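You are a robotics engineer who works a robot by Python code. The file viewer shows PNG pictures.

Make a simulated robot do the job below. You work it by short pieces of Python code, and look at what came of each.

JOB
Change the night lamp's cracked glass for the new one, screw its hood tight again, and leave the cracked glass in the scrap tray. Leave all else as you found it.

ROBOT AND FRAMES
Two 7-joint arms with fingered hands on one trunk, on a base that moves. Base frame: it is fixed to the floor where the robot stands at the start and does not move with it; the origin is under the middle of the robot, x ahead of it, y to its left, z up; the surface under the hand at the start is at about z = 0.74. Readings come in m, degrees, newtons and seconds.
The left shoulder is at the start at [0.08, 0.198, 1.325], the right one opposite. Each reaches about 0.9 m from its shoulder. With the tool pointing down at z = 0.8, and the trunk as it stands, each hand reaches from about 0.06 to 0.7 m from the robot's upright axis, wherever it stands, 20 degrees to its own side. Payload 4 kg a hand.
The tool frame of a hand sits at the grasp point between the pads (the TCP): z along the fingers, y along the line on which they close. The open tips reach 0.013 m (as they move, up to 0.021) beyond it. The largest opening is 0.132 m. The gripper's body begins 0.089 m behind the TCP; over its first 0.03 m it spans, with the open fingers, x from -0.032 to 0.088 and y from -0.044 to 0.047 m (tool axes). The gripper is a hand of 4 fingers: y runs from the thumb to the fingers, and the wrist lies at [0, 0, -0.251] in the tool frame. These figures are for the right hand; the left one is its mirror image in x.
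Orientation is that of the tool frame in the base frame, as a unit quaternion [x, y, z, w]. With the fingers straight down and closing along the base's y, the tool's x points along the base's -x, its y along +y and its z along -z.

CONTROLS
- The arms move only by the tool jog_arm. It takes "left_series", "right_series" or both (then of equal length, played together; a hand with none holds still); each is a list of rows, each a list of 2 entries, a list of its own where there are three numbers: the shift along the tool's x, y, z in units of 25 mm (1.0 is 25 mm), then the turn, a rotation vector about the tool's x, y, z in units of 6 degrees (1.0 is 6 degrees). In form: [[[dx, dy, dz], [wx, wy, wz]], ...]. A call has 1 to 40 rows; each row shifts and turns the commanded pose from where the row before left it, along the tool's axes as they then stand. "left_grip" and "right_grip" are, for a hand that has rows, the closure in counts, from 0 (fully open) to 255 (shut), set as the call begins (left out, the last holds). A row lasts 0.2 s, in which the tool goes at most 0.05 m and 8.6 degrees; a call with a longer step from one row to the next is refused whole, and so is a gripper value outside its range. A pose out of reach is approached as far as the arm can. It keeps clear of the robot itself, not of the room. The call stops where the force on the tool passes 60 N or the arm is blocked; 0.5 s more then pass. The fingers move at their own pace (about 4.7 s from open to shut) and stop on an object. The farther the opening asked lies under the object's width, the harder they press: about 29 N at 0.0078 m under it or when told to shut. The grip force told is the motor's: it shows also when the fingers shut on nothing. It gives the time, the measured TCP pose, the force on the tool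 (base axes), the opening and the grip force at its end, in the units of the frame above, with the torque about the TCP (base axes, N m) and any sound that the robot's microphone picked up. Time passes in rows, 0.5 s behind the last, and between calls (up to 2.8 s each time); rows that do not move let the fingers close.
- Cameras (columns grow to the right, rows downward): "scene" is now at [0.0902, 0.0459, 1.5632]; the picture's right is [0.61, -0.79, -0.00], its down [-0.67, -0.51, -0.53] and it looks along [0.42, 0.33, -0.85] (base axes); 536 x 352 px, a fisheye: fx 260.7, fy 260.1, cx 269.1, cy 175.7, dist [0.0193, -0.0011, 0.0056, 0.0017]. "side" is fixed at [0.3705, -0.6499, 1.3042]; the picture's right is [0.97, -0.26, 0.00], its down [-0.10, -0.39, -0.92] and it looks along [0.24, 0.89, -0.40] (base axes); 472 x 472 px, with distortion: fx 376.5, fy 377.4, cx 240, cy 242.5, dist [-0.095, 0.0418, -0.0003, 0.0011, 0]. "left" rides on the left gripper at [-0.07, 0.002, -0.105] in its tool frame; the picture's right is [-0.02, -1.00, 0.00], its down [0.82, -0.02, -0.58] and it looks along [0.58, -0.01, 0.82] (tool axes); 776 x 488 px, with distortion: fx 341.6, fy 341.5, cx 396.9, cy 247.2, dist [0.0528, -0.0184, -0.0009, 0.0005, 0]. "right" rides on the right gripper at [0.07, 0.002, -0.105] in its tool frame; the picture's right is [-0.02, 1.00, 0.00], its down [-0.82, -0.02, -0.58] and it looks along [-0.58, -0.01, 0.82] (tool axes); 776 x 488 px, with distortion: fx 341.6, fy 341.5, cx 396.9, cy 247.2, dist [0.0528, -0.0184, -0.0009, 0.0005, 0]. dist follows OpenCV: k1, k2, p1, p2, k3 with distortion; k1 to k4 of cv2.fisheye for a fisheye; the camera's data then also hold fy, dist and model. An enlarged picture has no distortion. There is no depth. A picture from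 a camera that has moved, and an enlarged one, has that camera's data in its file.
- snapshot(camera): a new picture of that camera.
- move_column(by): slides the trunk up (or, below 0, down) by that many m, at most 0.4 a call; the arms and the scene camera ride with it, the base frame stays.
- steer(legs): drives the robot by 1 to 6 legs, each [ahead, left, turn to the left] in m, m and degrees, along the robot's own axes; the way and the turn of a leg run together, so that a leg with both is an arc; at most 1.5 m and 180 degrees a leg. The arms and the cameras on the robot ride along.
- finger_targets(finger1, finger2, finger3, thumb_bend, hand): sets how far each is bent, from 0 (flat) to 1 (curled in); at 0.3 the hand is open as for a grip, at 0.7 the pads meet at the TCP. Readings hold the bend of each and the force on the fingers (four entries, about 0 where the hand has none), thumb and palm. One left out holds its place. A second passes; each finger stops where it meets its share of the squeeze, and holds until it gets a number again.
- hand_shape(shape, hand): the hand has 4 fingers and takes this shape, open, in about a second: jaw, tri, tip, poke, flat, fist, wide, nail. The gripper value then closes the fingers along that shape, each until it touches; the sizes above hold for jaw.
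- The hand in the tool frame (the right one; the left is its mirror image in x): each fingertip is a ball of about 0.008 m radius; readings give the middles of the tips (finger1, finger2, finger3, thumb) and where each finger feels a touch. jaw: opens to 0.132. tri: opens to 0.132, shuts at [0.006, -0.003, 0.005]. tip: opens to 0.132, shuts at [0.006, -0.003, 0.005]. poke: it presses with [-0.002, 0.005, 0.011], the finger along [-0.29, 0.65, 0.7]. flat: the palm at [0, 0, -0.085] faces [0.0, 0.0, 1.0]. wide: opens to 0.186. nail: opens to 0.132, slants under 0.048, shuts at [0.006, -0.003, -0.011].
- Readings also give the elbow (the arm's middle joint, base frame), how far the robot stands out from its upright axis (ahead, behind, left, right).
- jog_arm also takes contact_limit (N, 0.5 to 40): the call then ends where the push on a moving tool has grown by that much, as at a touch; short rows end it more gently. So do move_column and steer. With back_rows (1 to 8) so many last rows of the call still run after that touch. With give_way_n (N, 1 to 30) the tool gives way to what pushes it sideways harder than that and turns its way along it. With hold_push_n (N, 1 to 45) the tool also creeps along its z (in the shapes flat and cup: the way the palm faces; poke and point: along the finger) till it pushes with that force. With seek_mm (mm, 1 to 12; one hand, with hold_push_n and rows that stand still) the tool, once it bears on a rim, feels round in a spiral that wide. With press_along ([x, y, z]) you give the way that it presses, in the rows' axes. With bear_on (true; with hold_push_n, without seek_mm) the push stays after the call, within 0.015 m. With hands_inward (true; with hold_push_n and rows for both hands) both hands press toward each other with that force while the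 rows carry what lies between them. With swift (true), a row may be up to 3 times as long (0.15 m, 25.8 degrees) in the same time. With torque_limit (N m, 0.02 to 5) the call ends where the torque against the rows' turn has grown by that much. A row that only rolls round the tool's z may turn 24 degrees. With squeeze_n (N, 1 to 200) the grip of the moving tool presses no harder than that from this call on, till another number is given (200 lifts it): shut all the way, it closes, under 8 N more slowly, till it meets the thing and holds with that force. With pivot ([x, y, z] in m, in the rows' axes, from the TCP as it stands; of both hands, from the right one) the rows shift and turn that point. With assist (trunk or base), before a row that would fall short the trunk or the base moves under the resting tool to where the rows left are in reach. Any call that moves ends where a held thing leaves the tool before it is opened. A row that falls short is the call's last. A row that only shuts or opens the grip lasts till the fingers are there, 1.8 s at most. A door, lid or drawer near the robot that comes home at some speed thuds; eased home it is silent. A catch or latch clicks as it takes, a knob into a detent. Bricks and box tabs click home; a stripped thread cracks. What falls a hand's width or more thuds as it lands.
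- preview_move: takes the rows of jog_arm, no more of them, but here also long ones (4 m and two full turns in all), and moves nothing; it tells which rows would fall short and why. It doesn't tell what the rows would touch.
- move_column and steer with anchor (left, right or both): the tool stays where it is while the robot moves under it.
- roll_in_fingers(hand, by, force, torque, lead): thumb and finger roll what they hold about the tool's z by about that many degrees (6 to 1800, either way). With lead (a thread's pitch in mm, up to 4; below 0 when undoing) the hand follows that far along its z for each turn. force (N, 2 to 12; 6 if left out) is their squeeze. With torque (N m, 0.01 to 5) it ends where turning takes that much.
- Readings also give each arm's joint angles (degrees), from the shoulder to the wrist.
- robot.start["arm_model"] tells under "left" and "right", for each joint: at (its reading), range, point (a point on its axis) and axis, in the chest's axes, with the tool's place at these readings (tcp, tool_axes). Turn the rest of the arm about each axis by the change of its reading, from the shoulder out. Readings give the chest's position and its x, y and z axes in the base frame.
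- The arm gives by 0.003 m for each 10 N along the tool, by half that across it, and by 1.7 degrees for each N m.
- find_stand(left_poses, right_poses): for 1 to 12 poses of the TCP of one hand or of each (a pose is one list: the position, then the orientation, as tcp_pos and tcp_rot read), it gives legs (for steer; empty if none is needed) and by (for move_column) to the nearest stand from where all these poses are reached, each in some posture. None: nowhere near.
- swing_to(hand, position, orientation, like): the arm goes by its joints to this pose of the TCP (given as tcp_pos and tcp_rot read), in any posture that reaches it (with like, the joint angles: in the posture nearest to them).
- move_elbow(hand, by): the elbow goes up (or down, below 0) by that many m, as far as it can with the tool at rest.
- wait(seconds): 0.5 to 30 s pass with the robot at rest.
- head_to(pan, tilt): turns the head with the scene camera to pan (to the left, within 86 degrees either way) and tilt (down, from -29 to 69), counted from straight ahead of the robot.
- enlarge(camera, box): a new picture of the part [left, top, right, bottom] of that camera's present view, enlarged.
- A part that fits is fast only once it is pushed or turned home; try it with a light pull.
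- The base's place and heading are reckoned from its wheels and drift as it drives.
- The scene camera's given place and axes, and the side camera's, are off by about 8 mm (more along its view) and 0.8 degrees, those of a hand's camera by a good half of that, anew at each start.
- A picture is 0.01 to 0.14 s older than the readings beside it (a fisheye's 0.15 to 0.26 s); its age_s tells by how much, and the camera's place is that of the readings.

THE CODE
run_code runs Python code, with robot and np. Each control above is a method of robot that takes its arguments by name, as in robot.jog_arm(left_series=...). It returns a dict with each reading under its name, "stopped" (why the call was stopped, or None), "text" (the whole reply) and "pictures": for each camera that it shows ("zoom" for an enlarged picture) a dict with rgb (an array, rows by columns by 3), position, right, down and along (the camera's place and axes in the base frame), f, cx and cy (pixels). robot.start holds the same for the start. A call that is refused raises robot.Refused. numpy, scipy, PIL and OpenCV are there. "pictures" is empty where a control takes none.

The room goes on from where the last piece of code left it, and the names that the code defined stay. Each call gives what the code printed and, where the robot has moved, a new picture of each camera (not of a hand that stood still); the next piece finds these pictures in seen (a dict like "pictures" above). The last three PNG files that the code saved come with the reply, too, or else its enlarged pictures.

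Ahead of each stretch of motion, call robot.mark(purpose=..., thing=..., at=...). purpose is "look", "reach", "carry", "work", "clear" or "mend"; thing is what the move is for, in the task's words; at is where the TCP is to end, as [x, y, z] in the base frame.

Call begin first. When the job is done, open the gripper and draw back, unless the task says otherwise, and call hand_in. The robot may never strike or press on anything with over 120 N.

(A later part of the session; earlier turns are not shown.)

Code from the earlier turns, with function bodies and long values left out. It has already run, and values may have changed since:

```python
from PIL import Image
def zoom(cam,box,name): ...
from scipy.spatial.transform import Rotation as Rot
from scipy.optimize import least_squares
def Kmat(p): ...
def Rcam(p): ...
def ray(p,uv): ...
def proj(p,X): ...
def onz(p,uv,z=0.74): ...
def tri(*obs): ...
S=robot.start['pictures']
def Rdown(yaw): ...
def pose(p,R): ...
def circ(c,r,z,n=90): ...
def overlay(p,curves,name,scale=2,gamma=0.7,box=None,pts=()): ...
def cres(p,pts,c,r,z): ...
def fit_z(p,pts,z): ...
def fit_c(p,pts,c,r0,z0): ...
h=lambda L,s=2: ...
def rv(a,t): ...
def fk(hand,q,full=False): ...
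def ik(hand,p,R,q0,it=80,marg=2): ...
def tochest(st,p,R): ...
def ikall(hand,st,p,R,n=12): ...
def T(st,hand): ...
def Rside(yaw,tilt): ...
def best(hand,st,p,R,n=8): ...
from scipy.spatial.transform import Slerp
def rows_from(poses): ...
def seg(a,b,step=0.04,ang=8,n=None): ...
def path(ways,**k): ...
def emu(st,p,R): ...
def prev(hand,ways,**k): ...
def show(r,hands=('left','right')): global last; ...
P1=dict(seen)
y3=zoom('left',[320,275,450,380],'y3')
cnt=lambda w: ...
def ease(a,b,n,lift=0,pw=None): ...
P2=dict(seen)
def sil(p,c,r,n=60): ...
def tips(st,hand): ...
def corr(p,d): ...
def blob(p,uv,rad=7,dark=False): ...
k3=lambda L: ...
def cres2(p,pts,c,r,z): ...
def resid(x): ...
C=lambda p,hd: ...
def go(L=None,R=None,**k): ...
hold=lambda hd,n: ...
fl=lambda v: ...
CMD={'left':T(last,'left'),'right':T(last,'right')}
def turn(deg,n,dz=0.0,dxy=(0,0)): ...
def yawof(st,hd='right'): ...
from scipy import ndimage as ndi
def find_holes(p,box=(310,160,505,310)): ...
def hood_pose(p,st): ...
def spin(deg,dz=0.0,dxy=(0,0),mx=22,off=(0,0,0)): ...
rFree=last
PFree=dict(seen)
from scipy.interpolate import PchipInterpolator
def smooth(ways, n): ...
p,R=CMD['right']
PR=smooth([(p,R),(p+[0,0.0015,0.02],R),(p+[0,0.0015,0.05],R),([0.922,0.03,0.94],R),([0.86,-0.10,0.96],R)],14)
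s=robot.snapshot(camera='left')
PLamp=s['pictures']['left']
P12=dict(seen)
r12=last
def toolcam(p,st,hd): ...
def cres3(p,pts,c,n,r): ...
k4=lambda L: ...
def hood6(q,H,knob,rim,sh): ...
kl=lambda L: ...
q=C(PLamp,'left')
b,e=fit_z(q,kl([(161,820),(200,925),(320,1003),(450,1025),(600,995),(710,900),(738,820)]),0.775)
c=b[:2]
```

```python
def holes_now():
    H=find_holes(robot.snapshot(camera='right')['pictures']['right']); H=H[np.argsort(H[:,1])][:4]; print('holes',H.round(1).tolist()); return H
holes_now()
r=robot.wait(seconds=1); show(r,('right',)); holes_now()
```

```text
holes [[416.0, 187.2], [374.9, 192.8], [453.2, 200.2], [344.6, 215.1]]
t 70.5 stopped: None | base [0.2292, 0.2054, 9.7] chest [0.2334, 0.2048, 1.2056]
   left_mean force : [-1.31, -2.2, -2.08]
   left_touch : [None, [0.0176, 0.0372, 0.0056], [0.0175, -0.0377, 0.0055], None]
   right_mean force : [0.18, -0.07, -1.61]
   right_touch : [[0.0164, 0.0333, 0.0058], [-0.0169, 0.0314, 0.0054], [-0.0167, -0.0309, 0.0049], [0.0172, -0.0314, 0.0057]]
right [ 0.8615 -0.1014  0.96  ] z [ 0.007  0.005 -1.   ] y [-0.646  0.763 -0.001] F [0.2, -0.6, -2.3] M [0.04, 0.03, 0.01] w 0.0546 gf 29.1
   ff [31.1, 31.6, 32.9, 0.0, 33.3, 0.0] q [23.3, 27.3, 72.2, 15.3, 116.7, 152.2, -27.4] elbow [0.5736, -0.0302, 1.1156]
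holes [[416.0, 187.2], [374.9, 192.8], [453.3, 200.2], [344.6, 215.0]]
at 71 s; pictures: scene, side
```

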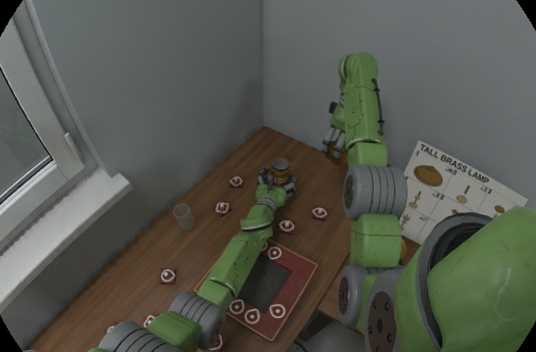

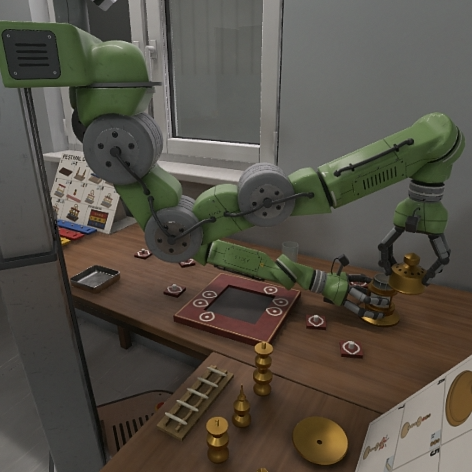

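```python
Cq=np.array([onz(C(y3,'left'),q,0.762) for q in [(415,121),(624,310),(368,436),(151,272)]]);print(Cq,Cq.mean(0))
TRAY=Cq.mean(0)[:2]
PIN=np.array([0.018,0,0.005])
def pinch(xy,z,R): return (np.array([xy[0],xy[1],z])-R.apply(PIN),R)
TILT=50; RG=Rside(-25,TILT); GL=np.array([0.927,0.056])
U=np.array([1,1])/np.sqrt(2)
for d in [0.2,0.25,0.3,0.35,0.4]:
    for yaw in [-45,-25,0,30]:
        Rt=Rside(yaw,TILT); t=TRAY+d*U
        txt=prev('left',[T(last,'left'),pinch(GL,0.845,RG),pinch(GL,0.92,RG),pinch([0.65,0.55],0.89,Rside((yaw-25)/2,TILT)),pinch(t,0.855,Rt),pinch(t,0.812,Rt)],step=0.05,ang=10).split('\n')[0]
        print(d,yaw,txt[:150],best('left',(0.2334,0.2048,9.7,1.2056),*pinch(t,0.83,Rt),5) if 'every' in txt else '')
```

```text
[[0.2716 0.4295 0.762 ]
 [0.205  0.3513 0.762 ]
 [0.1267 0.4182 0.762 ]
 [0.194  0.4963 0.762 ]] [0.1994 0.4238 0.762 ]
0.2 -45 left hand would fall short: row 21, 22, 23, 24, 25, 26 (row 21: the arm would meet the robot's body; short by 0.046 m and 1.0 degrees; the last pose i 
0.2 -25 left hand would fall short: row 23, 24, 25, 26 (row 23: joint 2, 6 at its end (1 is at the shoulder); short by 0.025 m and 0.0 degrees; the last pose  
0.2 0 left hand would fall short: row 24, 25, 26 (row 24: joint 2, 6 at its end (1 is at the shoulder); short by 0.016 m and 1.0 degrees; the last pose is i 
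0.2 30 left hand would fall short: row 22, 23, 24, 25, 26 (row 22: the arm would meet the robot's body; short by 0.045 m and 4.0 degrees; the last pose is in 
0.25 -45 left hand would fall short: row 21, 22, 23, 24, 25 (row 21: the arm would meet the robot's body; short by 0.028 m and 1.0 degrees; the last pose is in 
0.25 -25 left hand would fall short: row 23, 24, 25 (row 23: joint 2, 6 at its end (1 is at the shoulder); short by 0.022 m and 0.0 degrees; the last pose is i 
0.25 0 every row is in reach [[96, -58, 61, 111, 117, -162, 76]]
0.25 30 every row is in reach [[97, -54, 29, 140, 84, -126, 71], [97, -55, 30, 140, 84, -126, 70]]
0.3 -45 left hand would fall short: row 22, 23, 24, 25 (row 22: joint 3, 6 at its end (1 is at the shoulder); short by 0.019 m and 1.0 degrees; the last pose  
0.3 -25 left hand would fall short: row 24 (row 24: joint 3, 6 at its end (1 is at the shoulder); short by 0.019 m and 0.0 degrees; another posture of the arm 
0.3 0 every row is in reach [[85, -42, 48, 114, 111, -155, 83]]
0.3 30 every row is in reach [[79, -59, 47, 126, 69, -110, 74], [79, -53, 39, 131, 71, -113, 77], [79, -40, 21, 141, 75, -120, 84]]
0.35 -45 left hand would fall short: row 22, 23, 24 (row 22: joint 3, 6 at its end (1 is at the shoulder); short by 0.034 m and 2.0 degrees; the last pose is i 
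0.35 -25 every row is in reach [[75, -40, 78, 72, 116, -162, 71], [75, -40, 78, 72, 116, -162, 71]]
0.35 0 every row is in reach [[76, -64, 90, 78, 83, -122, 54], [76, -42, 59, 100, 95, -138, 74], [76, -16, 19, 125, 113, -156, 96]]
0.35 30 every row is in reach [[69, -51, 49, 119, 63, -107, 82], [69, -33, 24, 134, 68, -117, 91]]
0.4 -45 left hand would fall short: row 23 (row 23: joint 3, 6 at its end (1 is at the shoulder); short by 0.042 m and 2.0 degrees; another posture of the arm 
0.4 -25 every row is in reach [[70, -24, 65, 72, 114, -159, 75], [70, -26, 70, 68, 110, -155, 70], [70, -22, 62, 75, 117, -162, 78]]
0.4 0 every row is in reach [[70, -22, 41, 105, 96, -140, 83]]
0.4 30 every row is in reach [[62, -26, 26, 126, 63, -115, 95]]
at 71 s; pictures: scene, side
```

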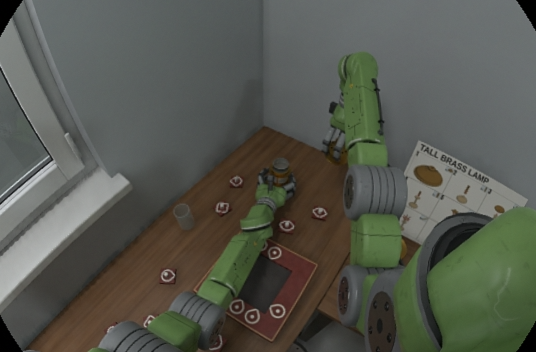

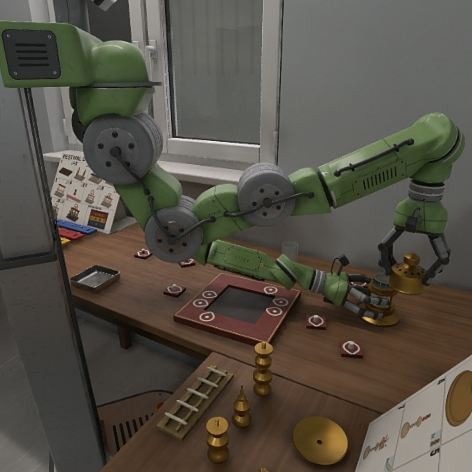

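```python
def via_pin(a,b,n,lift=0):
    A=(a[0]+a[1].apply(PIN),a[1]);B=(b[0]+b[1].apply(PIN),b[1])
    return [(p-R.apply(PIN),R) for p,R in ease(A,B,n,lift)]
tg=pinch(GL,0.8455,RG)
PL=via_pin(CMD['left'],tg,8)
print(robot.preview_move(left_series=rows_from(PL))['text'])
robot.mark(purpose='reach',thing='cracked glass',at=fl(tg[0]))
r=go(hold('left',1),left_grip=cnt(0.092)); print(r['left_fingertips'])
assert min(abs(t[1]) for t in r['left_fingertips'])>0.049
r=go(PL); print(tips(r,'left')); holes_now()
w13=zoom('scene',[255,150,303,198],'w13'); w14=zoom('side',[340,252,420,332],'w14')
```

```text
every row is in reach
left fingertips at the last pose, as now bent (base frame): [[0.967, 0.078, 0.867], [0.945, 0.095, 0.844], [0.909, 0.019, 0.844], [0.936, 0.013, 0.867]]
t 73.4 stopped: None | base [0.2292, 0.2054, 9.7] chest [0.2334, 0.2053, 1.2056]
   left_mean force : [-1.08, -0.48, -0.4]
   right_mean force : [0.06, 0.11, -1.8]
   right_touch : [[0.0163, 0.0332, 0.0051], [-0.0166, 0.033, 0.005], [-0.0161, -0.0302, 0.0051], [0.0164, -0.0313, 0.0051]]
   left joints allow a turn about the tool's z of : [360.0, -30.0]
left [0.9267 0.058  0.7873] z [ 0.881 -0.42  -0.22 ] y [ 0.43   0.903 -0.001] F [0.3, 0.3, 0.0] M [-0.01, 0.0, 0.0] w 0.0913 gf 0.0
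   ff [0.0, 0.0, 0.0, 0.1, 0.0, 0.0] q [-40.1, 33.2, -6.0, 53.2, -56.8, -6.7, 151.1] elbow [0.4485, 0.3148, 0.931]
right [ 0.8614 -0.1012  0.9601] z [ 0.007  0.005 -1.   ] y [-0.646  0.763 -0.001] F [0.7, -0.6, -2.0] M [0.02, 0.01, 0.02] w 0.0546 gf 28.3
   ff [31.1, 31.4, 33.0, 0.0, 33.3, 0.1] q [23.4, 27.4, 72.2, 15.3, 116.8, 152.2, -27.4] elbow [0.5736, -0.0302, 1.1156]
[[-0.018, 0.0542, 0.0047], [0.0182, 0.0545, 0.0058], [0.0176, -0.0532, 0.0052], [-0.018, -0.0547, 0.0054]]
t 75.6 stopped: None | base [0.2292, 0.2054, 9.7] chest [0.2355, 0.2069, 1.2044]
   right_touch : [[0.016, 0.0324, 0.0045], [-0.0162, 0.0325, 0.0053], [-0.0155, -0.0312, 0.0046], [0.0165, -0.0311, 0.0047]]
   left joints allow a turn about the tool's z of : [280.0, -60.0]
left [0.9365 0.0528 0.8605] z [ 0.586 -0.275 -0.762] y [0.426 0.905 0.001] F [-0.8, 0.3, -0.2] M [0.02, -0.02, -0.02] w 0.0913 gf 0.0
   ff [0.0, 0.1, 0.0, 0.0, 0.0, 0.0] q [-39.5, 40.8, 30.4, 25.0, 14.1, -65.4, 113.4] elbow [0.5192, 0.2755, 1.0612]
right [ 0.8614 -0.1011  0.9601] z [ 0.007  0.005 -1.   ] y [-0.646  0.763 -0.001] F [-0.4, 0.1, -1.1] M [0.0, -0.03, 0.0] w 0.0546 gf 29.4
   ff [31.5, 31.4, 33.3, 0.0, 33.3, 0.0] q [23.4, 27.2, 72.2, 15.5, 116.8, 152.1, -27.4] elbow [0.5713, -0.0287, 1.1161]
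[[ 0.9747  0.0947  0.8686]
 [ 0.9506  0.1064  0.8443]
 [ 0.9048  0.009   0.8451]
 [ 0.9288 -0.004   0.868 ]]
holes [[416.0, 187.3], [374.7, 192.9], [453.2, 200.3], [344.7, 215.1]]
w13 (536, 536, 3) {'position': array([0.3496, 0.1982, 1.4566]), 'right': array([-0.148 , -0.989 , -0.0009]), 'down': array([-0.7378,  0.111 , -0.6658]), 'along': array([ 0.6586, -0.0979, -0.7461]), 'f': 1999.5, 'cx': 190.8, 'cy': 281.0, 'age_s': 0.235}
w14 (472, 472, 3) {'position': array([ 0.3705, -0.6499,  1.3042]), 'right': array([ 0.9663, -0.2576,  0.    ]), 'down': array([-0.1028, -0.3855, -0.917 ]), 'along': array([ 0.2362,  0.886 , -0.399 ]), 'f': 2123.0, 'cx': -567.2, 'cy': -48.9, 'age_s': 0.021}
at 76 s; pictures: scene, left, side, w13.png, w14.png
```

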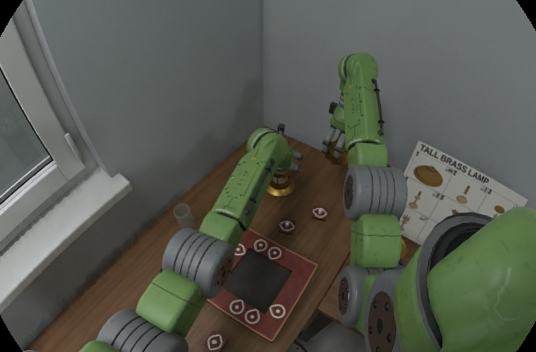

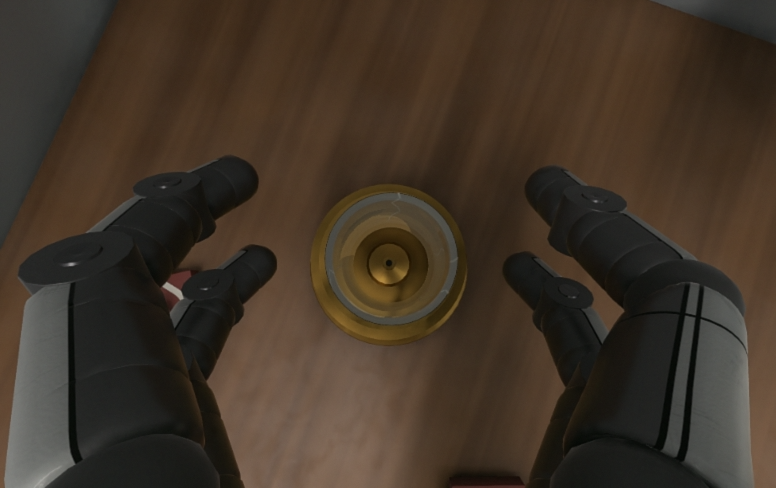

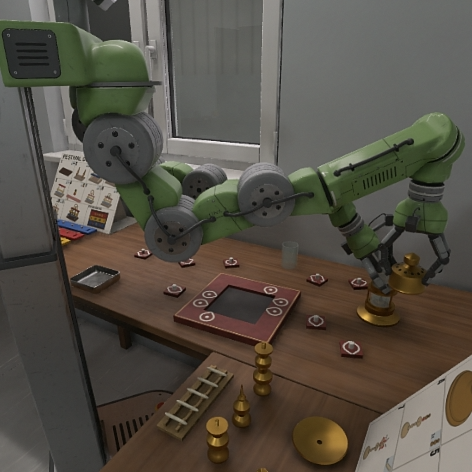

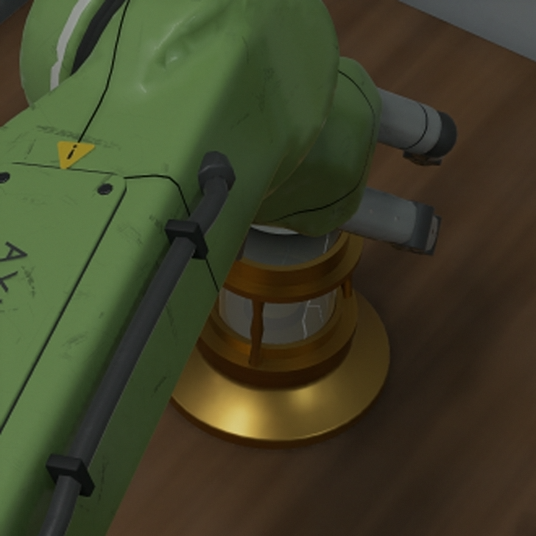

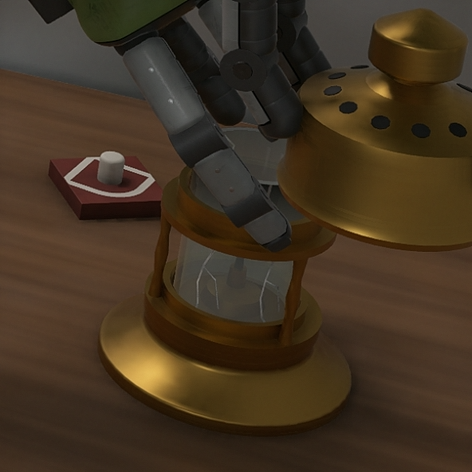

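```python
P13=dict(seen); r13=last
def edge_pts(p,c,r,z,chan='b',sign=-1,win=4,n=72,amin=0,amax=360,thr=1.0):
    im=p['rgb'].astype(float)
    g={'b':im[:,:,2],'gold':(im[:,:,1]-im[:,:,2])/(im[:,:,1]+im[:,:,2]+10)*200,'l':im.mean(2),'grey':-(im[:,:,0]-im[:,:,2])/(im[:,:,0]+im[:,:,2]+10)*200}[chan]
    g=ndi.gaussian_filter(g,0.7); out=[]
    for a in np.radians(np.linspace(amin,amax,n,endpoint=False)):
        e=np.array([np.cos(a),np.sin(a),0]); c3=np.array([c[0],c[1],z])
        u0,u1=proj(p,[c3+r*e,c3+(r+0.001)*e]); d=(u1-u0)/np.linalg.norm(u1-u0)
        t=np.arange(-win,win+0.01,0.2); P=u0+np.outer(t,d); v=ndi.map_coordinates(g,[P[:,1],P[:,0]],order=3,mode='nearest',prefilter=False)
        gr=sign*np.gradient(v,t); i=np.argmax(gr)
        if 0<i<len(t)-1 and gr[i]>thr: out.append(P[i])
    return np.array(out)
def rfit(p,pts,c,r,z):
    f=least_squares(lambda x:cres2(p,pts,x[:2],x[2],z),[c[0],c[1],r],x_scale=1e-3,loss='cauchy',f_scale=0.0002)
    return f.x,round(float(np.median(abs(f.fun))),5),len(pts)
def autofit(p,c,r,z,**k):
    for i in range(2):
        pts=edge_pts(p,c,r,z,**k); f=rfit(p,pts,c,r,z); c=f[0][:2]; r=f[0][2]; k['win']=min(k.get('win',4),3)
    return f,pts
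q=C(P13['left'],'left')
f,pts=autofit(q,onz(q,(391,258),0.851),0.026,0.851); print('glass',f)
f2,pts2=autofit(q,onz(q,(389,264),0.822),0.037,0.822,chan='gold'); print('flange',f2)
print('wick',onz(q,(388.5,262.5),0.80),'cam',q['position'],'pinch',tips(r13,'left')[1:3].mean(0))
zz=zoom('left',[300,175,480,355],'zz'); overlay(zz,[],'o1',scale=2,box=[140,0,640,487]); 
```

```text
glass (array([0.9288, 0.0539, 0.0258]), 1e-05, 72)
flange (array([0.9284, 0.055 , 0.0383]), 0.00019, 68)
wick [0.9296 0.0553 0.8   ] cam [0.9217 0.057  0.985 ] pinch [0.9277 0.0577 0.8447]
zz (487, 776, 3) {'position': array([0.9237, 0.0598, 0.9854]), 'right': array([-0.4075, -0.9131,  0.0141]), 'down': array([-0.9102,  0.4048, -0.0871]), 'along': array([ 0.0738, -0.0483, -0.9961]), 'f': 928.0, 'cx': 406.5, 'cy': 195.6, 'age_s': 0.018}
at 76 s; pictures: zz.png, o1.png
```

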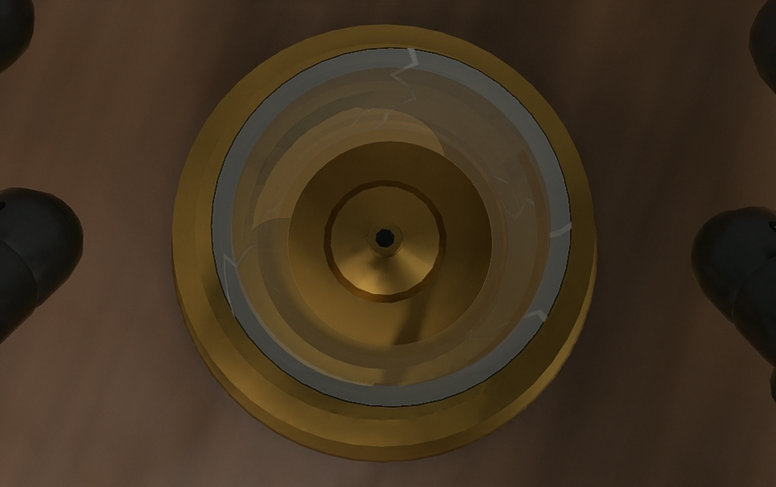

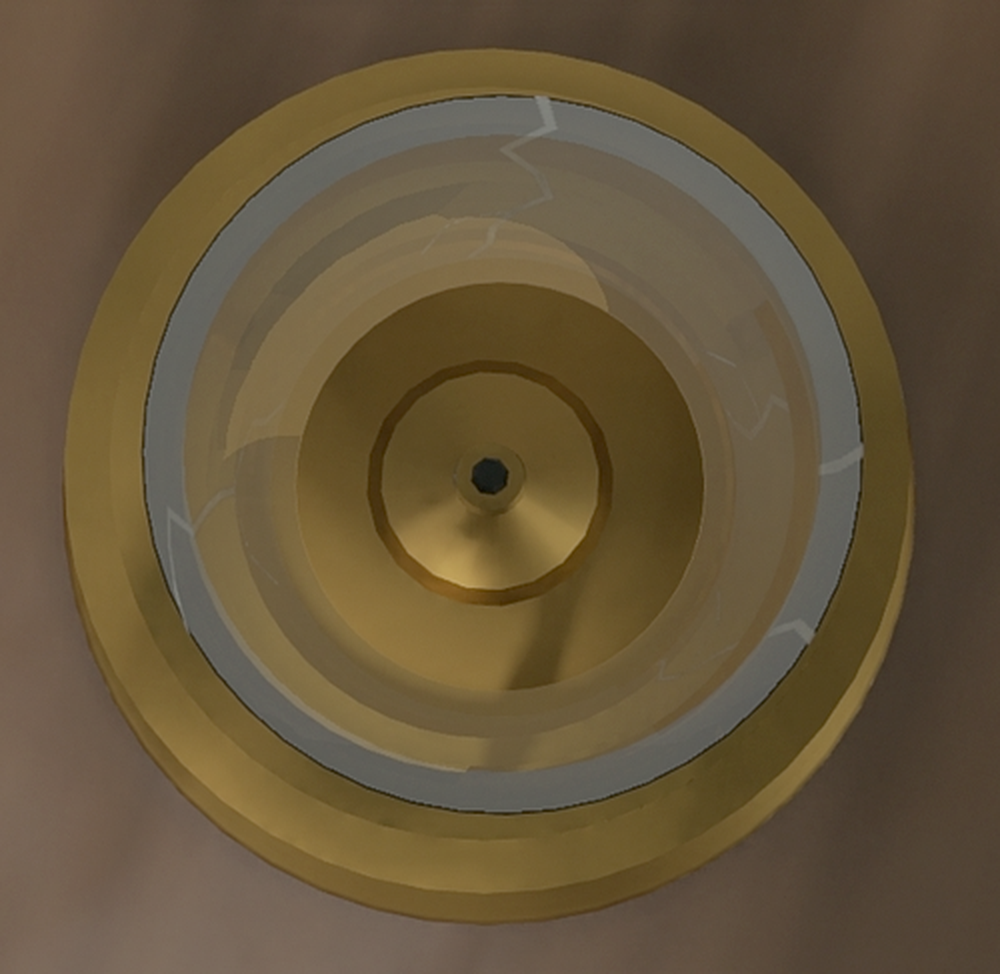

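```python
p,R=CMD['left']; tg=(p+[0.001,-0.0022,0],R)
r=go([CMD['left'],tg]+[tg]*11,left_grip=cnt(0.038),squeeze_n=8); print(r['left_fingertips']); print(tips(r,'left'))
w14=zoom('side',[340,252,420,332],'w14'); zz=zoom('left',[300,175,480,355],'zz')
```

```text
t 78.5 stopped: None | base [0.2292, 0.2054, 9.7] chest [0.2356, 0.2068, 1.2044]
   left_mean force : [0.06, -0.06, -0.27]
   left_touch : [None, [0.0178, 0.0255, 0.0056], [0.0192, -0.0249, 0.0053], None]
   right_mean force : [0.1, -0.06, -1.96]
   right_touch : [[0.016, 0.0335, 0.0052], [-0.0156, 0.0316, 0.0053], [-0.0162, -0.0313, 0.0045], [0.017, -0.0308, 0.0052]]
   left joints allow a turn about the tool's z of : [280.0, -60.0]
left [0.9374 0.0501 0.8605] z [ 0.586 -0.275 -0.762] y [0.426 0.905 0.001] F [0.0, -1.1, 1.0] M [-0.01, -0.02, 0.01] w 0.0438 gf 8.3
   ff [0.0, 7.3, 7.2, 0.0, 0.0, 0.0] q [-39.6, 41.6, 30.6, 22.8, 13.5, -64.2, 113.2] elbow [0.525, 0.2751, 1.0647]
right [ 0.8615 -0.1012  0.9601] z [ 0.007  0.005 -1.   ] y [-0.646  0.763 -0.001] F [0.3, -0.4, -1.7] M [-0.01, 0.02, 0.0] w 0.0546 gf 29.2
   ff [31.7, 31.9, 34.1, 0.0, 33.2, 0.0] q [23.4, 27.2, 72.2, 15.5, 116.8, 152.1, -27.4] elbow [0.5713, -0.0287, 1.1161]
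[[-0.018, 0.0168, 0.0018], [0.0176, 0.0323, 0.0053], [0.0186, -0.031, 0.0049], [-0.0178, -0.0274, 0.0043]]
[[0.958  0.059  0.8708]
 [0.9421 0.0836 0.8451]
 [0.9143 0.0267 0.8447]
 [0.9405 0.0183 0.8687]]
w14 (472, 472, 3) {'position': array([ 0.3705, -0.6499,  1.3042]), 'right': array([ 0.9663, -0.2576,  0.    ]), 'down': array([-0.1028, -0.3855, -0.917 ]), 'along': array([ 0.2362,  0.886 , -0.399 ]), 'f': 2123.0, 'cx': -567.2, 'cy': -48.9, 'age_s': 0.02}
zz (487, 776, 3) {'position': array([0.9263, 0.0574, 0.9844]), 'right': array([-0.4086, -0.9126,  0.0158]), 'down': array([-0.9099,  0.4059, -0.0859]), 'along': array([ 0.072 , -0.0494, -0.9962]), 'f': 928.0, 'cx': 406.5, 'cy': 195.6, 'age_s': 0.017}
at 79 s; pictures: scene, left, side, w14.png, zz.png
```

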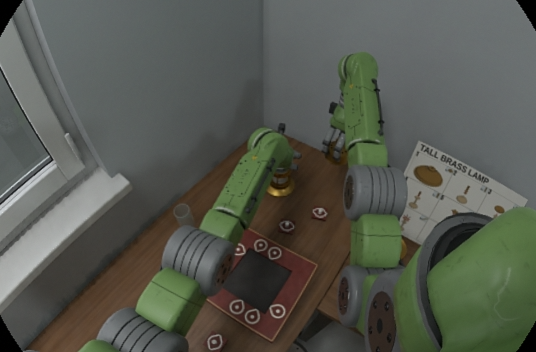

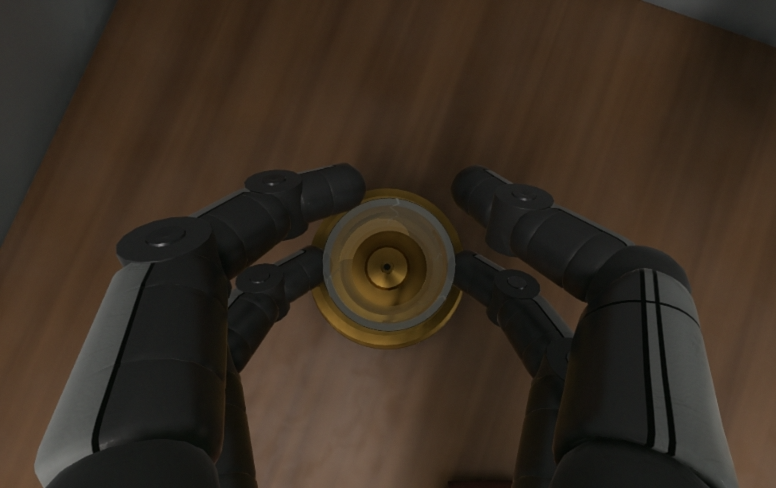

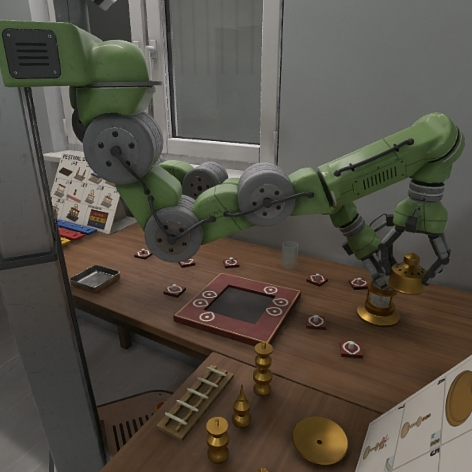

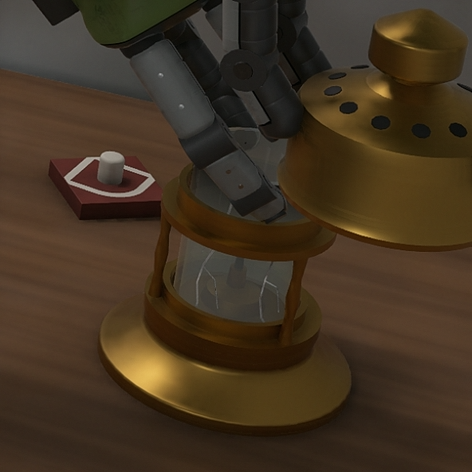

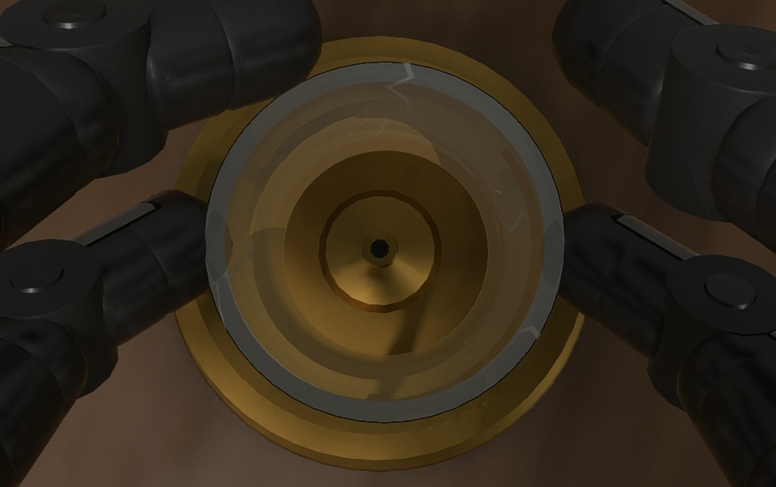

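```python
P14=dict(seen); r14=last; ZZ14=zz; cmPinch=CMD['left']
p,R=CMD['left']; tg=(p+[0,0.0005,0.075],R)
robot.mark(purpose='carry',thing='cracked glass',at=fl(tg[0]))
r=go(ease(CMD['left'],tg,14),contact_limit=4); print(r['left_fingertips']); print(tips(r,'left'))
w15=zoom('side',[330,222,440,332],'w15'); zz=zoom('left',[300,175,480,355],'zz'); w16=zoom('scene',[250,140,310,200],'w16')
```

```text
t 82.3 stopped: None | base [0.2292, 0.2054, 9.7] chest [0.2357, 0.2068, 1.2044]
   left_touch : [None, [0.0176, 0.0263, 0.0059], [0.0194, -0.0254, 0.0049], None]
   right_touch : [[0.0165, 0.033, 0.0053], [-0.0165, 0.0312, 0.005], [-0.0162, -0.0303, 0.0032], [0.0171, -0.0314, 0.0045]]
   left joints allow a turn about the tool's z of : [290.0, -60.0]
left [0.9379 0.0512 0.9352] z [ 0.586 -0.275 -0.762] y [0.426 0.905 0.001] F [0.2, -0.3, -0.2] M [0.01, -0.05, 0.01] w 0.0438 gf 7.5
   ff [0.2, 7.4, 7.5, 0.1, 0.1, 0.0] q [-39.5, 42.2, 39.1, 22.7, 17.5, -74.9, 116.1] elbow [0.5209, 0.2732, 1.09]
right [ 0.8616 -0.1012  0.9601] z [ 0.007  0.005 -1.   ] y [-0.646  0.763 -0.001] F [0.6, -0.2, -2.1] M [0.01, -0.02, -0.03] w 0.0546 gf 29.4
   ff [31.7, 31.9, 34.2, 0.1, 33.1, 0.0] q [23.4, 27.2, 72.2, 15.5, 116.8, 152.1, -27.4] elbow [0.5713, -0.0287, 1.1161]
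[[-0.018, 0.0168, 0.0018], [0.0176, 0.0323, 0.0053], [0.0186, -0.031, 0.0049], [-0.0178, -0.0274, 0.0043]]
[[0.9585 0.0601 0.9455]
 [0.9426 0.0847 0.9198]
 [0.9148 0.0278 0.9194]
 [0.941  0.0194 0.9434]]
w15 (472, 472, 3) {'position': array([ 0.3705, -0.6499,  1.3042]), 'right': array([ 0.9663, -0.2576,  0.    ]), 'down': array([-0.1028, -0.3855, -0.917 ]), 'along': array([ 0.2362,  0.886 , -0.399 ]), 'f': 1544.0, 'cx': -371.0, 'cy': 90.5, 'age_s': 0.052}
zz (487, 776, 3) {'position': array([0.9258, 0.0583, 1.0597]), 'right': array([-0.4083, -0.9127,  0.0156]), 'down': array([-0.9099,  0.4055, -0.0881]), 'along': array([ 0.0741, -0.0502, -0.996 ]), 'f': 928.0, 'cx': 406.5, 'cy': 195.6, 'age_s': 0.049}
w16 (536, 536, 3) {'position': array([0.3498, 0.1982, 1.4566]), 'right': array([-0.148 , -0.989 , -0.0009]), 'down': array([-0.7379,  0.111 , -0.6657]), 'along': array([ 0.6585, -0.0978, -0.7462]), 'f': 1999.5, 'cx': 182.5, 'cy': 312.6, 'age_s': 0.233}
at 82 s; pictures: scene, left, side, w15.png, zz.png, w16.png
```

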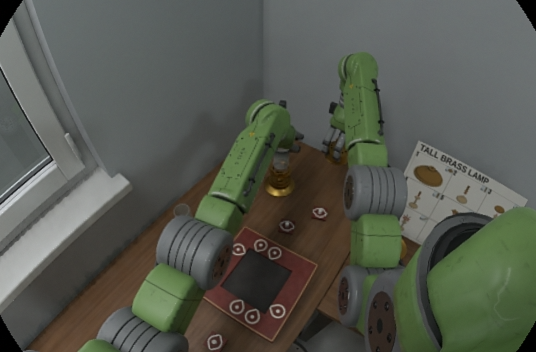

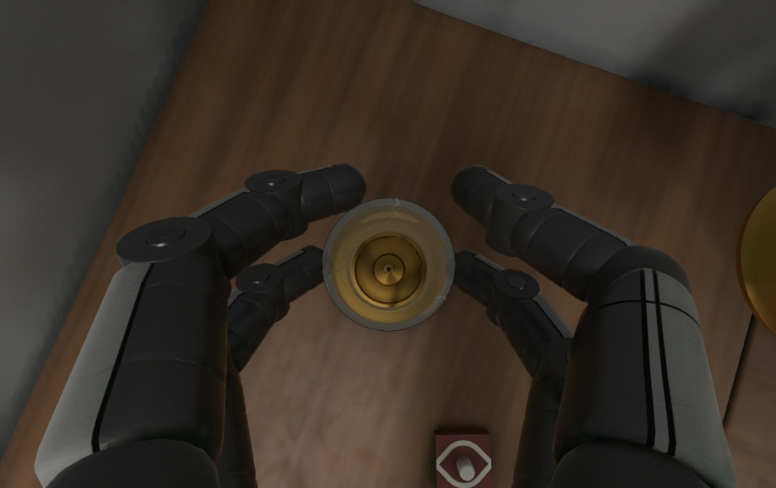

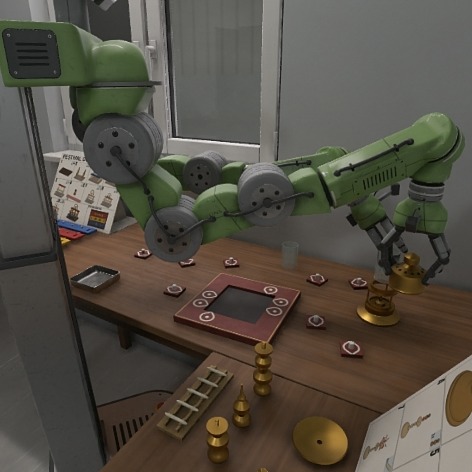

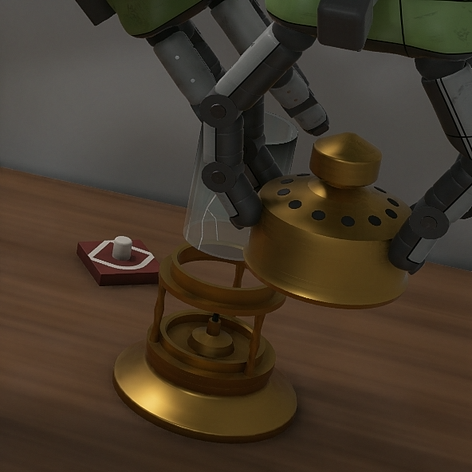

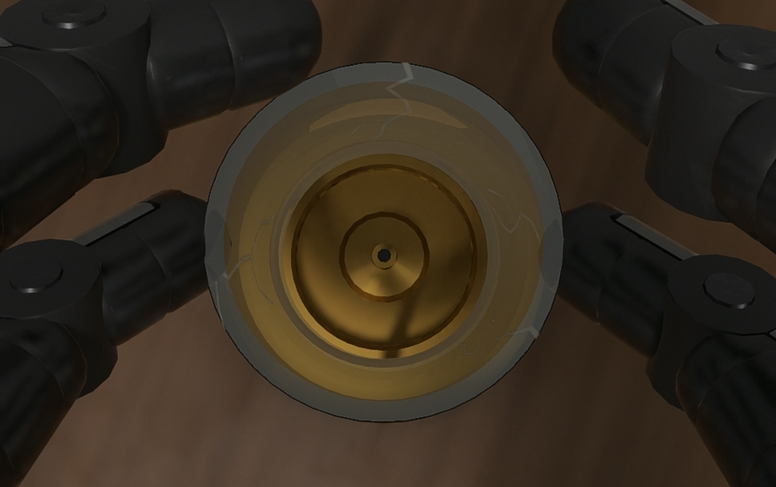

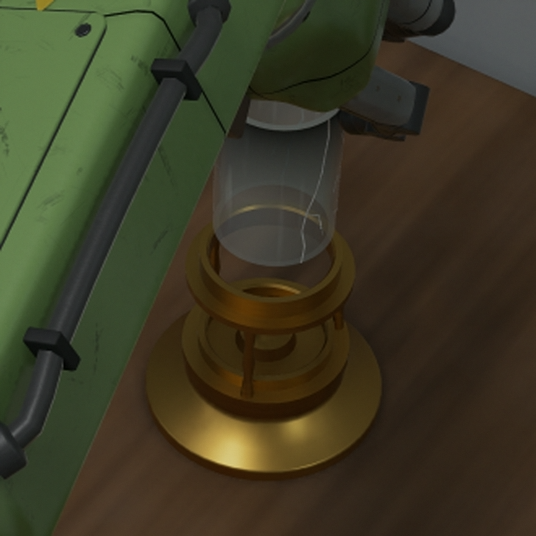

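```python
P15=dict(seen); r15=last; ZZ15=zz; W16=w16; cmUp=CMD['left']
robot.mark(purpose='carry',thing='cracked glass',at=fl(pinch(TRAY,0.814,Rside(15,TILT))[0]))
r=robot.steer(legs=[[-0.245,-0.173,0]]); show(r)
CMD={'left':T(r,'left'),'right':T(r,'right')}; holes_now()
RT=Rside(15,TILT)
PL=via_pin(CMD['left'],pinch(TRAY,0.86,RT),23)
print(robot.preview_move(left_series=rows_from(PL+seg(PL[-1],pinch(TRAY,0.808,RT))))['text'])
```

```text
t 93.6 stopped: None | base [0.015, -0.0011, 9.7] chest [0.0213, -0.0025, 1.2052]
   left_touch : [None, [0.0175, 0.026, 0.0061], [0.0188, -0.0249, 0.0057], None]
   right_touch : [[0.017, 0.033, 0.0054], [-0.0164, 0.0313, 0.0049], [-0.0158, -0.0308, 0.0038], [0.0165, -0.0308, 0.0045]]
left [ 0.7264 -0.1556  0.9343] z [ 0.587 -0.273 -0.762] y [0.424 0.906 0.002] F [0.1, -0.3, -0.3] M [0.0, 0.0, 0.01] w 0.0438 gf 7.3
   ff [0.1, 7.5, 7.5, 0.0, 0.1, 0.0] q [-39.5, 42.5, 38.9, 22.5, 17.6, -75.0, 116.1] elbow [0.3102, 0.0667, 1.0914]
right [ 0.6497 -0.3075  0.9614] z [ 0.007  0.005 -1.   ] y [-0.646  0.763 -0.001] F [-0.3, -1.2, -1.3] M [-0.02, -0.02, -0.01] w 0.0546 gf 29.2
   ff [32.7, 32.2, 35.0, 0.0, 33.4, 0.0] q [23.4, 27.2, 72.3, 15.5, 116.8, 152.1, -27.4] elbow [0.3597, -0.2375, 1.1181]
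holes [[416.0, 187.0], [374.7, 192.8], [453.4, 200.4], [344.5, 215.1]]
left hand would fall short: row 16, 17, 18, 19, 20, 21, 22, 23 (row 16: the arm would meet the robot's body; short by 0.02 m and 1.0 degrees; another posture of the arm reaches the last pose; with assist the robot looks for a place from which the rows are in reach)
left fingertips at the last pose, as now bent (base frame): [[0.219, 0.447, 0.836], [0.19, 0.455, 0.81], [0.207, 0.394, 0.81], [0.232, 0.404, 0.834]]
at 94 s; pictures: scene, right, left, side
```

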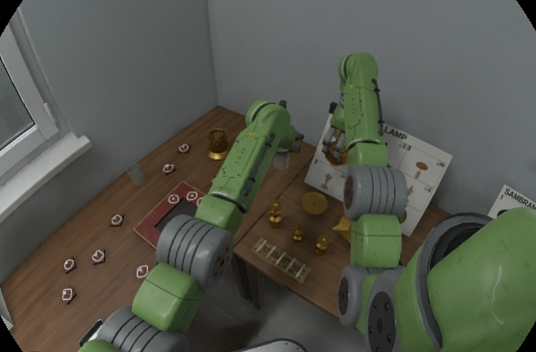

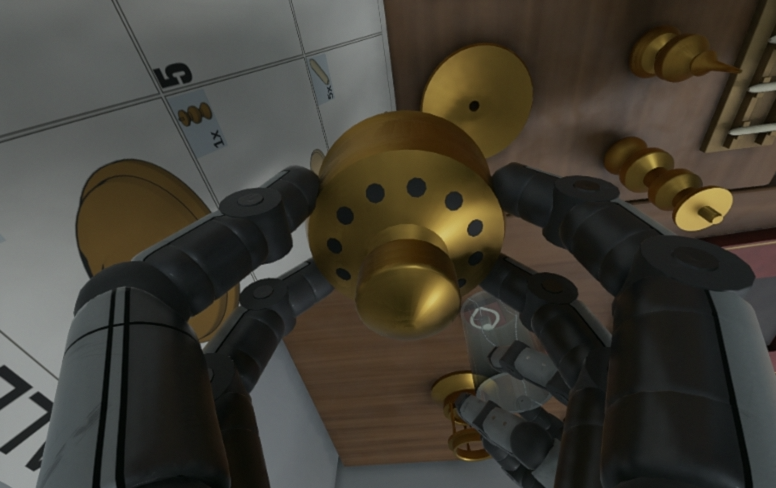

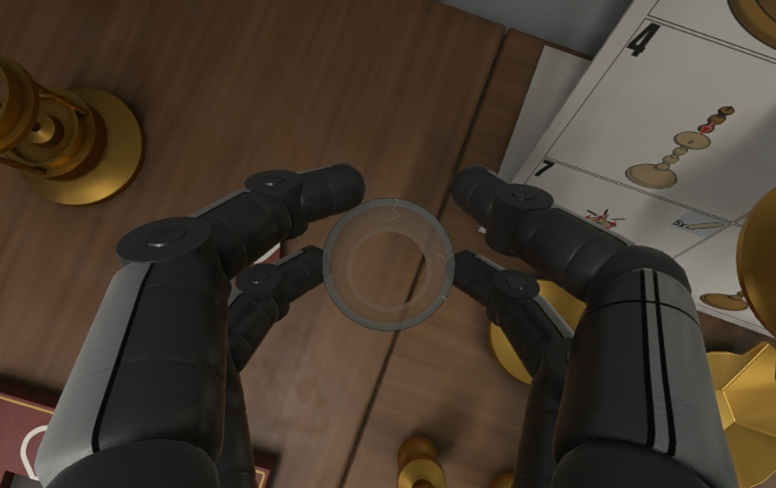

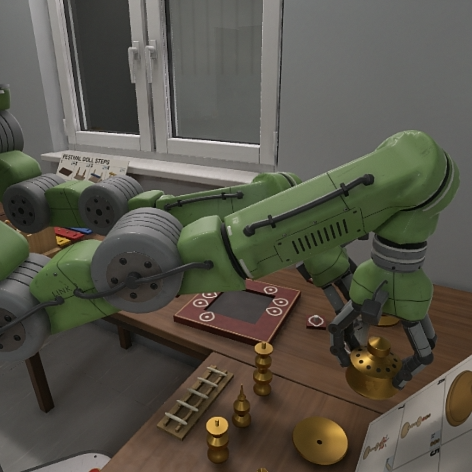

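```python
def pin_path(ways,n): return [(p-R.apply(PIN),R) for p,R in smooth(ways,n)]
p,R=CMD['left']; p0=p+R.apply(PIN)
ok=None
for mid1,mid2 in [((0.57,0.2),(0.38,0.40)),((0.59,0.22),(0.41,0.43)),((0.62,0.24),(0.43,0.47))]:
    PL=pin_path([(p0,R),([*mid1,0.89],Rside(-8,TILT)),([*mid2,0.868],Rside(5,TILT)),([*TRAY,0.858],RT)],24)
    txt=robot.preview_move(left_series=rows_from(PL+seg(PL[-1],pinch(TRAY,0.808,RT))))['text']; print(txt)
    if 'every row' in txt: ok=PL;break
if ok:
    r=go(ok); print(tips(r,'left'))
```

```text
every row is in reach
left fingertips at the last pose, as now bent (base frame): [[0.219, 0.447, 0.835], [0.19, 0.455, 0.81], [0.207, 0.394, 0.81], [0.232, 0.404, 0.834]]
t 98.0 stopped: stopped in row 16 (right hand): the arm was blocked; the commanded pose is now the measured one | base [0.015, -0.0011, 9.7] chest [0.0208, -0.002, 1.2063]
   left_touch : [None, [0.0182, 0.0264, 0.0067], [0.018, -0.0248, 0.005], None]
   right_touch : [[0.0161, 0.0328, 0.0051], [-0.0167, 0.0322, 0.0048], [-0.0157, -0.0305, 0.0036], [0.0171, -0.0308, 0.0043]]
   left joints allow a turn about the tool's z of : [290.0, -20.0]
   the left upper arm leant on something, up to 125 N : 
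   hardest press of base, trunk or arm so far : 121 N
   stops so far : 1
   stopped in row 16 (right hand) : the arm was blocked; the commanded pose is now the measured one
left [0.5163 0.2897 0.9006] z [ 0.64  -0.049 -0.767] y [ 0.067  0.998 -0.008] F [-0.7, 0.2, -0.4] M [0.02, -0.02, 0.0] w 0.0438 gf 8.5
   ff [0.0, 7.5, 7.5, 0.0, 0.1, 0.0] q [8.3, -45.0, 85.8, 77.1, 43.6, -96.3, 99.9] elbow [0.081, 0.2095, 0.9838]
right [ 0.6494 -0.307   0.9615] z [ 0.007  0.005 -1.   ] y [-0.646  0.763 -0.001] F [-0.4, 1.1, -1.3] M [0.01, 0.01, -0.02] w 0.0546 gf 28.9
   ff [32.8, 32.3, 35.3, 0.1, 33.5, 0.0] q [23.4, 27.6, 71.6, 15.5, 116.9, 152.0, -27.3] elbow [0.3606, -0.2388, 1.1187]
[[0.5323 0.3055 0.9106]
 [0.5084 0.3225 0.885 ]
 [0.5031 0.2594 0.8851]
 [0.5309 0.2613 0.9089]]
at 98 s; hardest press of base, trunk or arm so far: 121 N; pictures: scene, left, side
```

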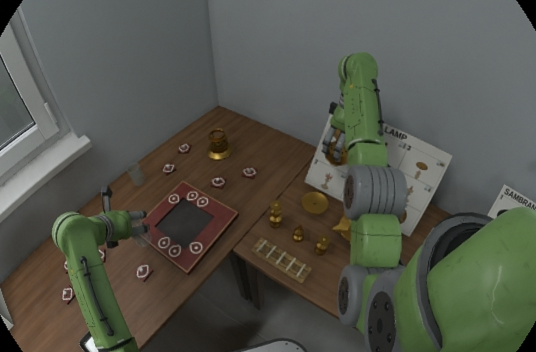

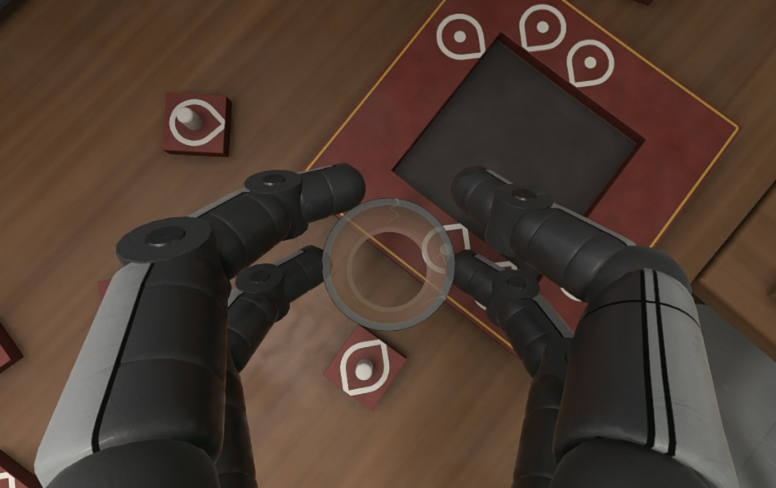

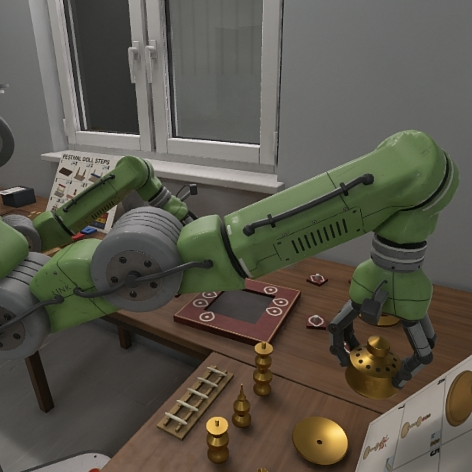

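```python
print(last['text'][-900:])
stt=(0.0208,-0.002,9.7,1.2063); q=np.array(last['left_joint angles'])
for i in range(13,19):
    q,e=ik('left',*tochest(stt,*ok[i]),q); P=fk('left',q,True)[2]; print(i,ok[i][0],q.round(),'hub',P[2],'elbow',P[3])
print('now',fk('left',last['left_joint angles'],True)[2][2:4])
holes_now()
Image.fromarray(P2['side']['rgb'][0:330,0:200]).resize((600,990),Image.LANCZOS).save('o1.png')
zz=zoom('side',[0,90,200,290],'zz')
zz=zoom('scene',[0,120,300,352],'zz2')
```

```text
[[0.0183, 0.0362, 0.0056], [-0.0177, 0.0363, 0.0045], [-0.0174, -0.0339, 0.0038], [0.0199, -0.0345, 0.0042]]
right_touch: [[0.0161, 0.0328, 0.0051], [-0.0167, 0.0322, 0.0048], [-0.0157, -0.0305, 0.0036], [0.0171, -0.0308, 0.0043]]
right_joint angles: [23.4, 27.6, 71.6, 15.5, 116.9, 152.0, -27.3]
right_elbow: [0.3606, -0.2388, 1.1187]
left joints allow a turn about the tool's z of: [290.0, -20.0]
the left upper arm leant on something, up to 125 N
trunk travel left (down, up): [-0.615, 0.225]
robot x, y, heading: [0.015, -0.0011, 9.7]
stands out: [0.629, 0.275, 0.3, 0.483]
chest position: [0.0208, -0.002, 1.2063]
chest axes: [[0.9856, 0.169, -0.0023], [-0.169, 0.9856, 0.0007], [0.0024, -0.0003, 1.0]]
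head pan, tilt: [-18.1, 48.0]
hardest press of base, trunk or arm so far: 121 N
stops so far: 1
stopped in row 16 (right hand): the arm was blocked; the commanded pose is now the measured one
13 [0.5372 0.266  0.8991] [  3. -41.  85.  74.  40. -94. 103.] hub [-0.0312  0.1906 -0.1261] elbow [ 0.1105  0.1992 -0.2228]
14 [0.5125 0.3003 0.8959] [ 10. -46.  85.  78.  43. -95.  99.] hub [-0.0387  0.1766 -0.1175] elbow [ 0.0938  0.1999 -0.2242]
15 [0.486  0.3326 0.8927] [ 17. -49.  85.  81.  47. -96.  95.] hub [-0.0425  0.1605 -0.1094] elbow [ 0.0793  0.1973 -0.2249]
16 [0.4578 0.361  0.8896] [ 24. -53.  85.  84.  50. -97.  90.] hub [-0.0428  0.1435 -0.1018] elbow [ 0.0667  0.1917 -0.225 ]
17 [0.4283 0.3837 0.8866] [ 31. -56.  84.  87.  53. -99.  87.] hub [-0.0406  0.1266 -0.0937] elbow [ 0.0552  0.1831 -0.2246]
18 [0.3976 0.3988 0.884 ] [  37.  -60.   84.   91.   56. -100.   83.] hub [-0.037   0.1103 -0.0841] elbow [ 0.0437  0.1706 -0.2232]
now [[-0.0382  0.1802 -0.1186]
 [ 0.0975  0.2    -0.2221]]
holes [[415.9, 187.1], [374.7, 192.9], [453.3, 200.3], [344.5, 215.1]]
zz (472, 472, 3) {'position': array([ 0.3705, -0.6499,  1.3042]), 'right': array([ 0.9663, -0.2576,  0.    ]), 'down': array([-0.1028, -0.3855, -0.917 ]), 'along': array([ 0.2362,  0.886 , -0.399 ]), 'f': 841.2, 'cx': 561.5, 'cy': 358.7, 'age_s': 0.043}
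zz2 (536, 536, 3) {'position': array([ 0.1356, -0.0085,  1.4567]), 'right': array([-0.1454, -0.9894,  0.    ]), 'down': array([-0.7374,  0.1084, -0.6667]), 'along': array([ 0.6597, -0.0969, -0.7453]), 'f': 216.2, 'cx': 463.3, 'cy': 72.3, 'age_s': 0.223}
at 98 s; hardest press of base, trunk or arm so far: 121 N; pictures: o1.png, zz.png, zz2.png
```

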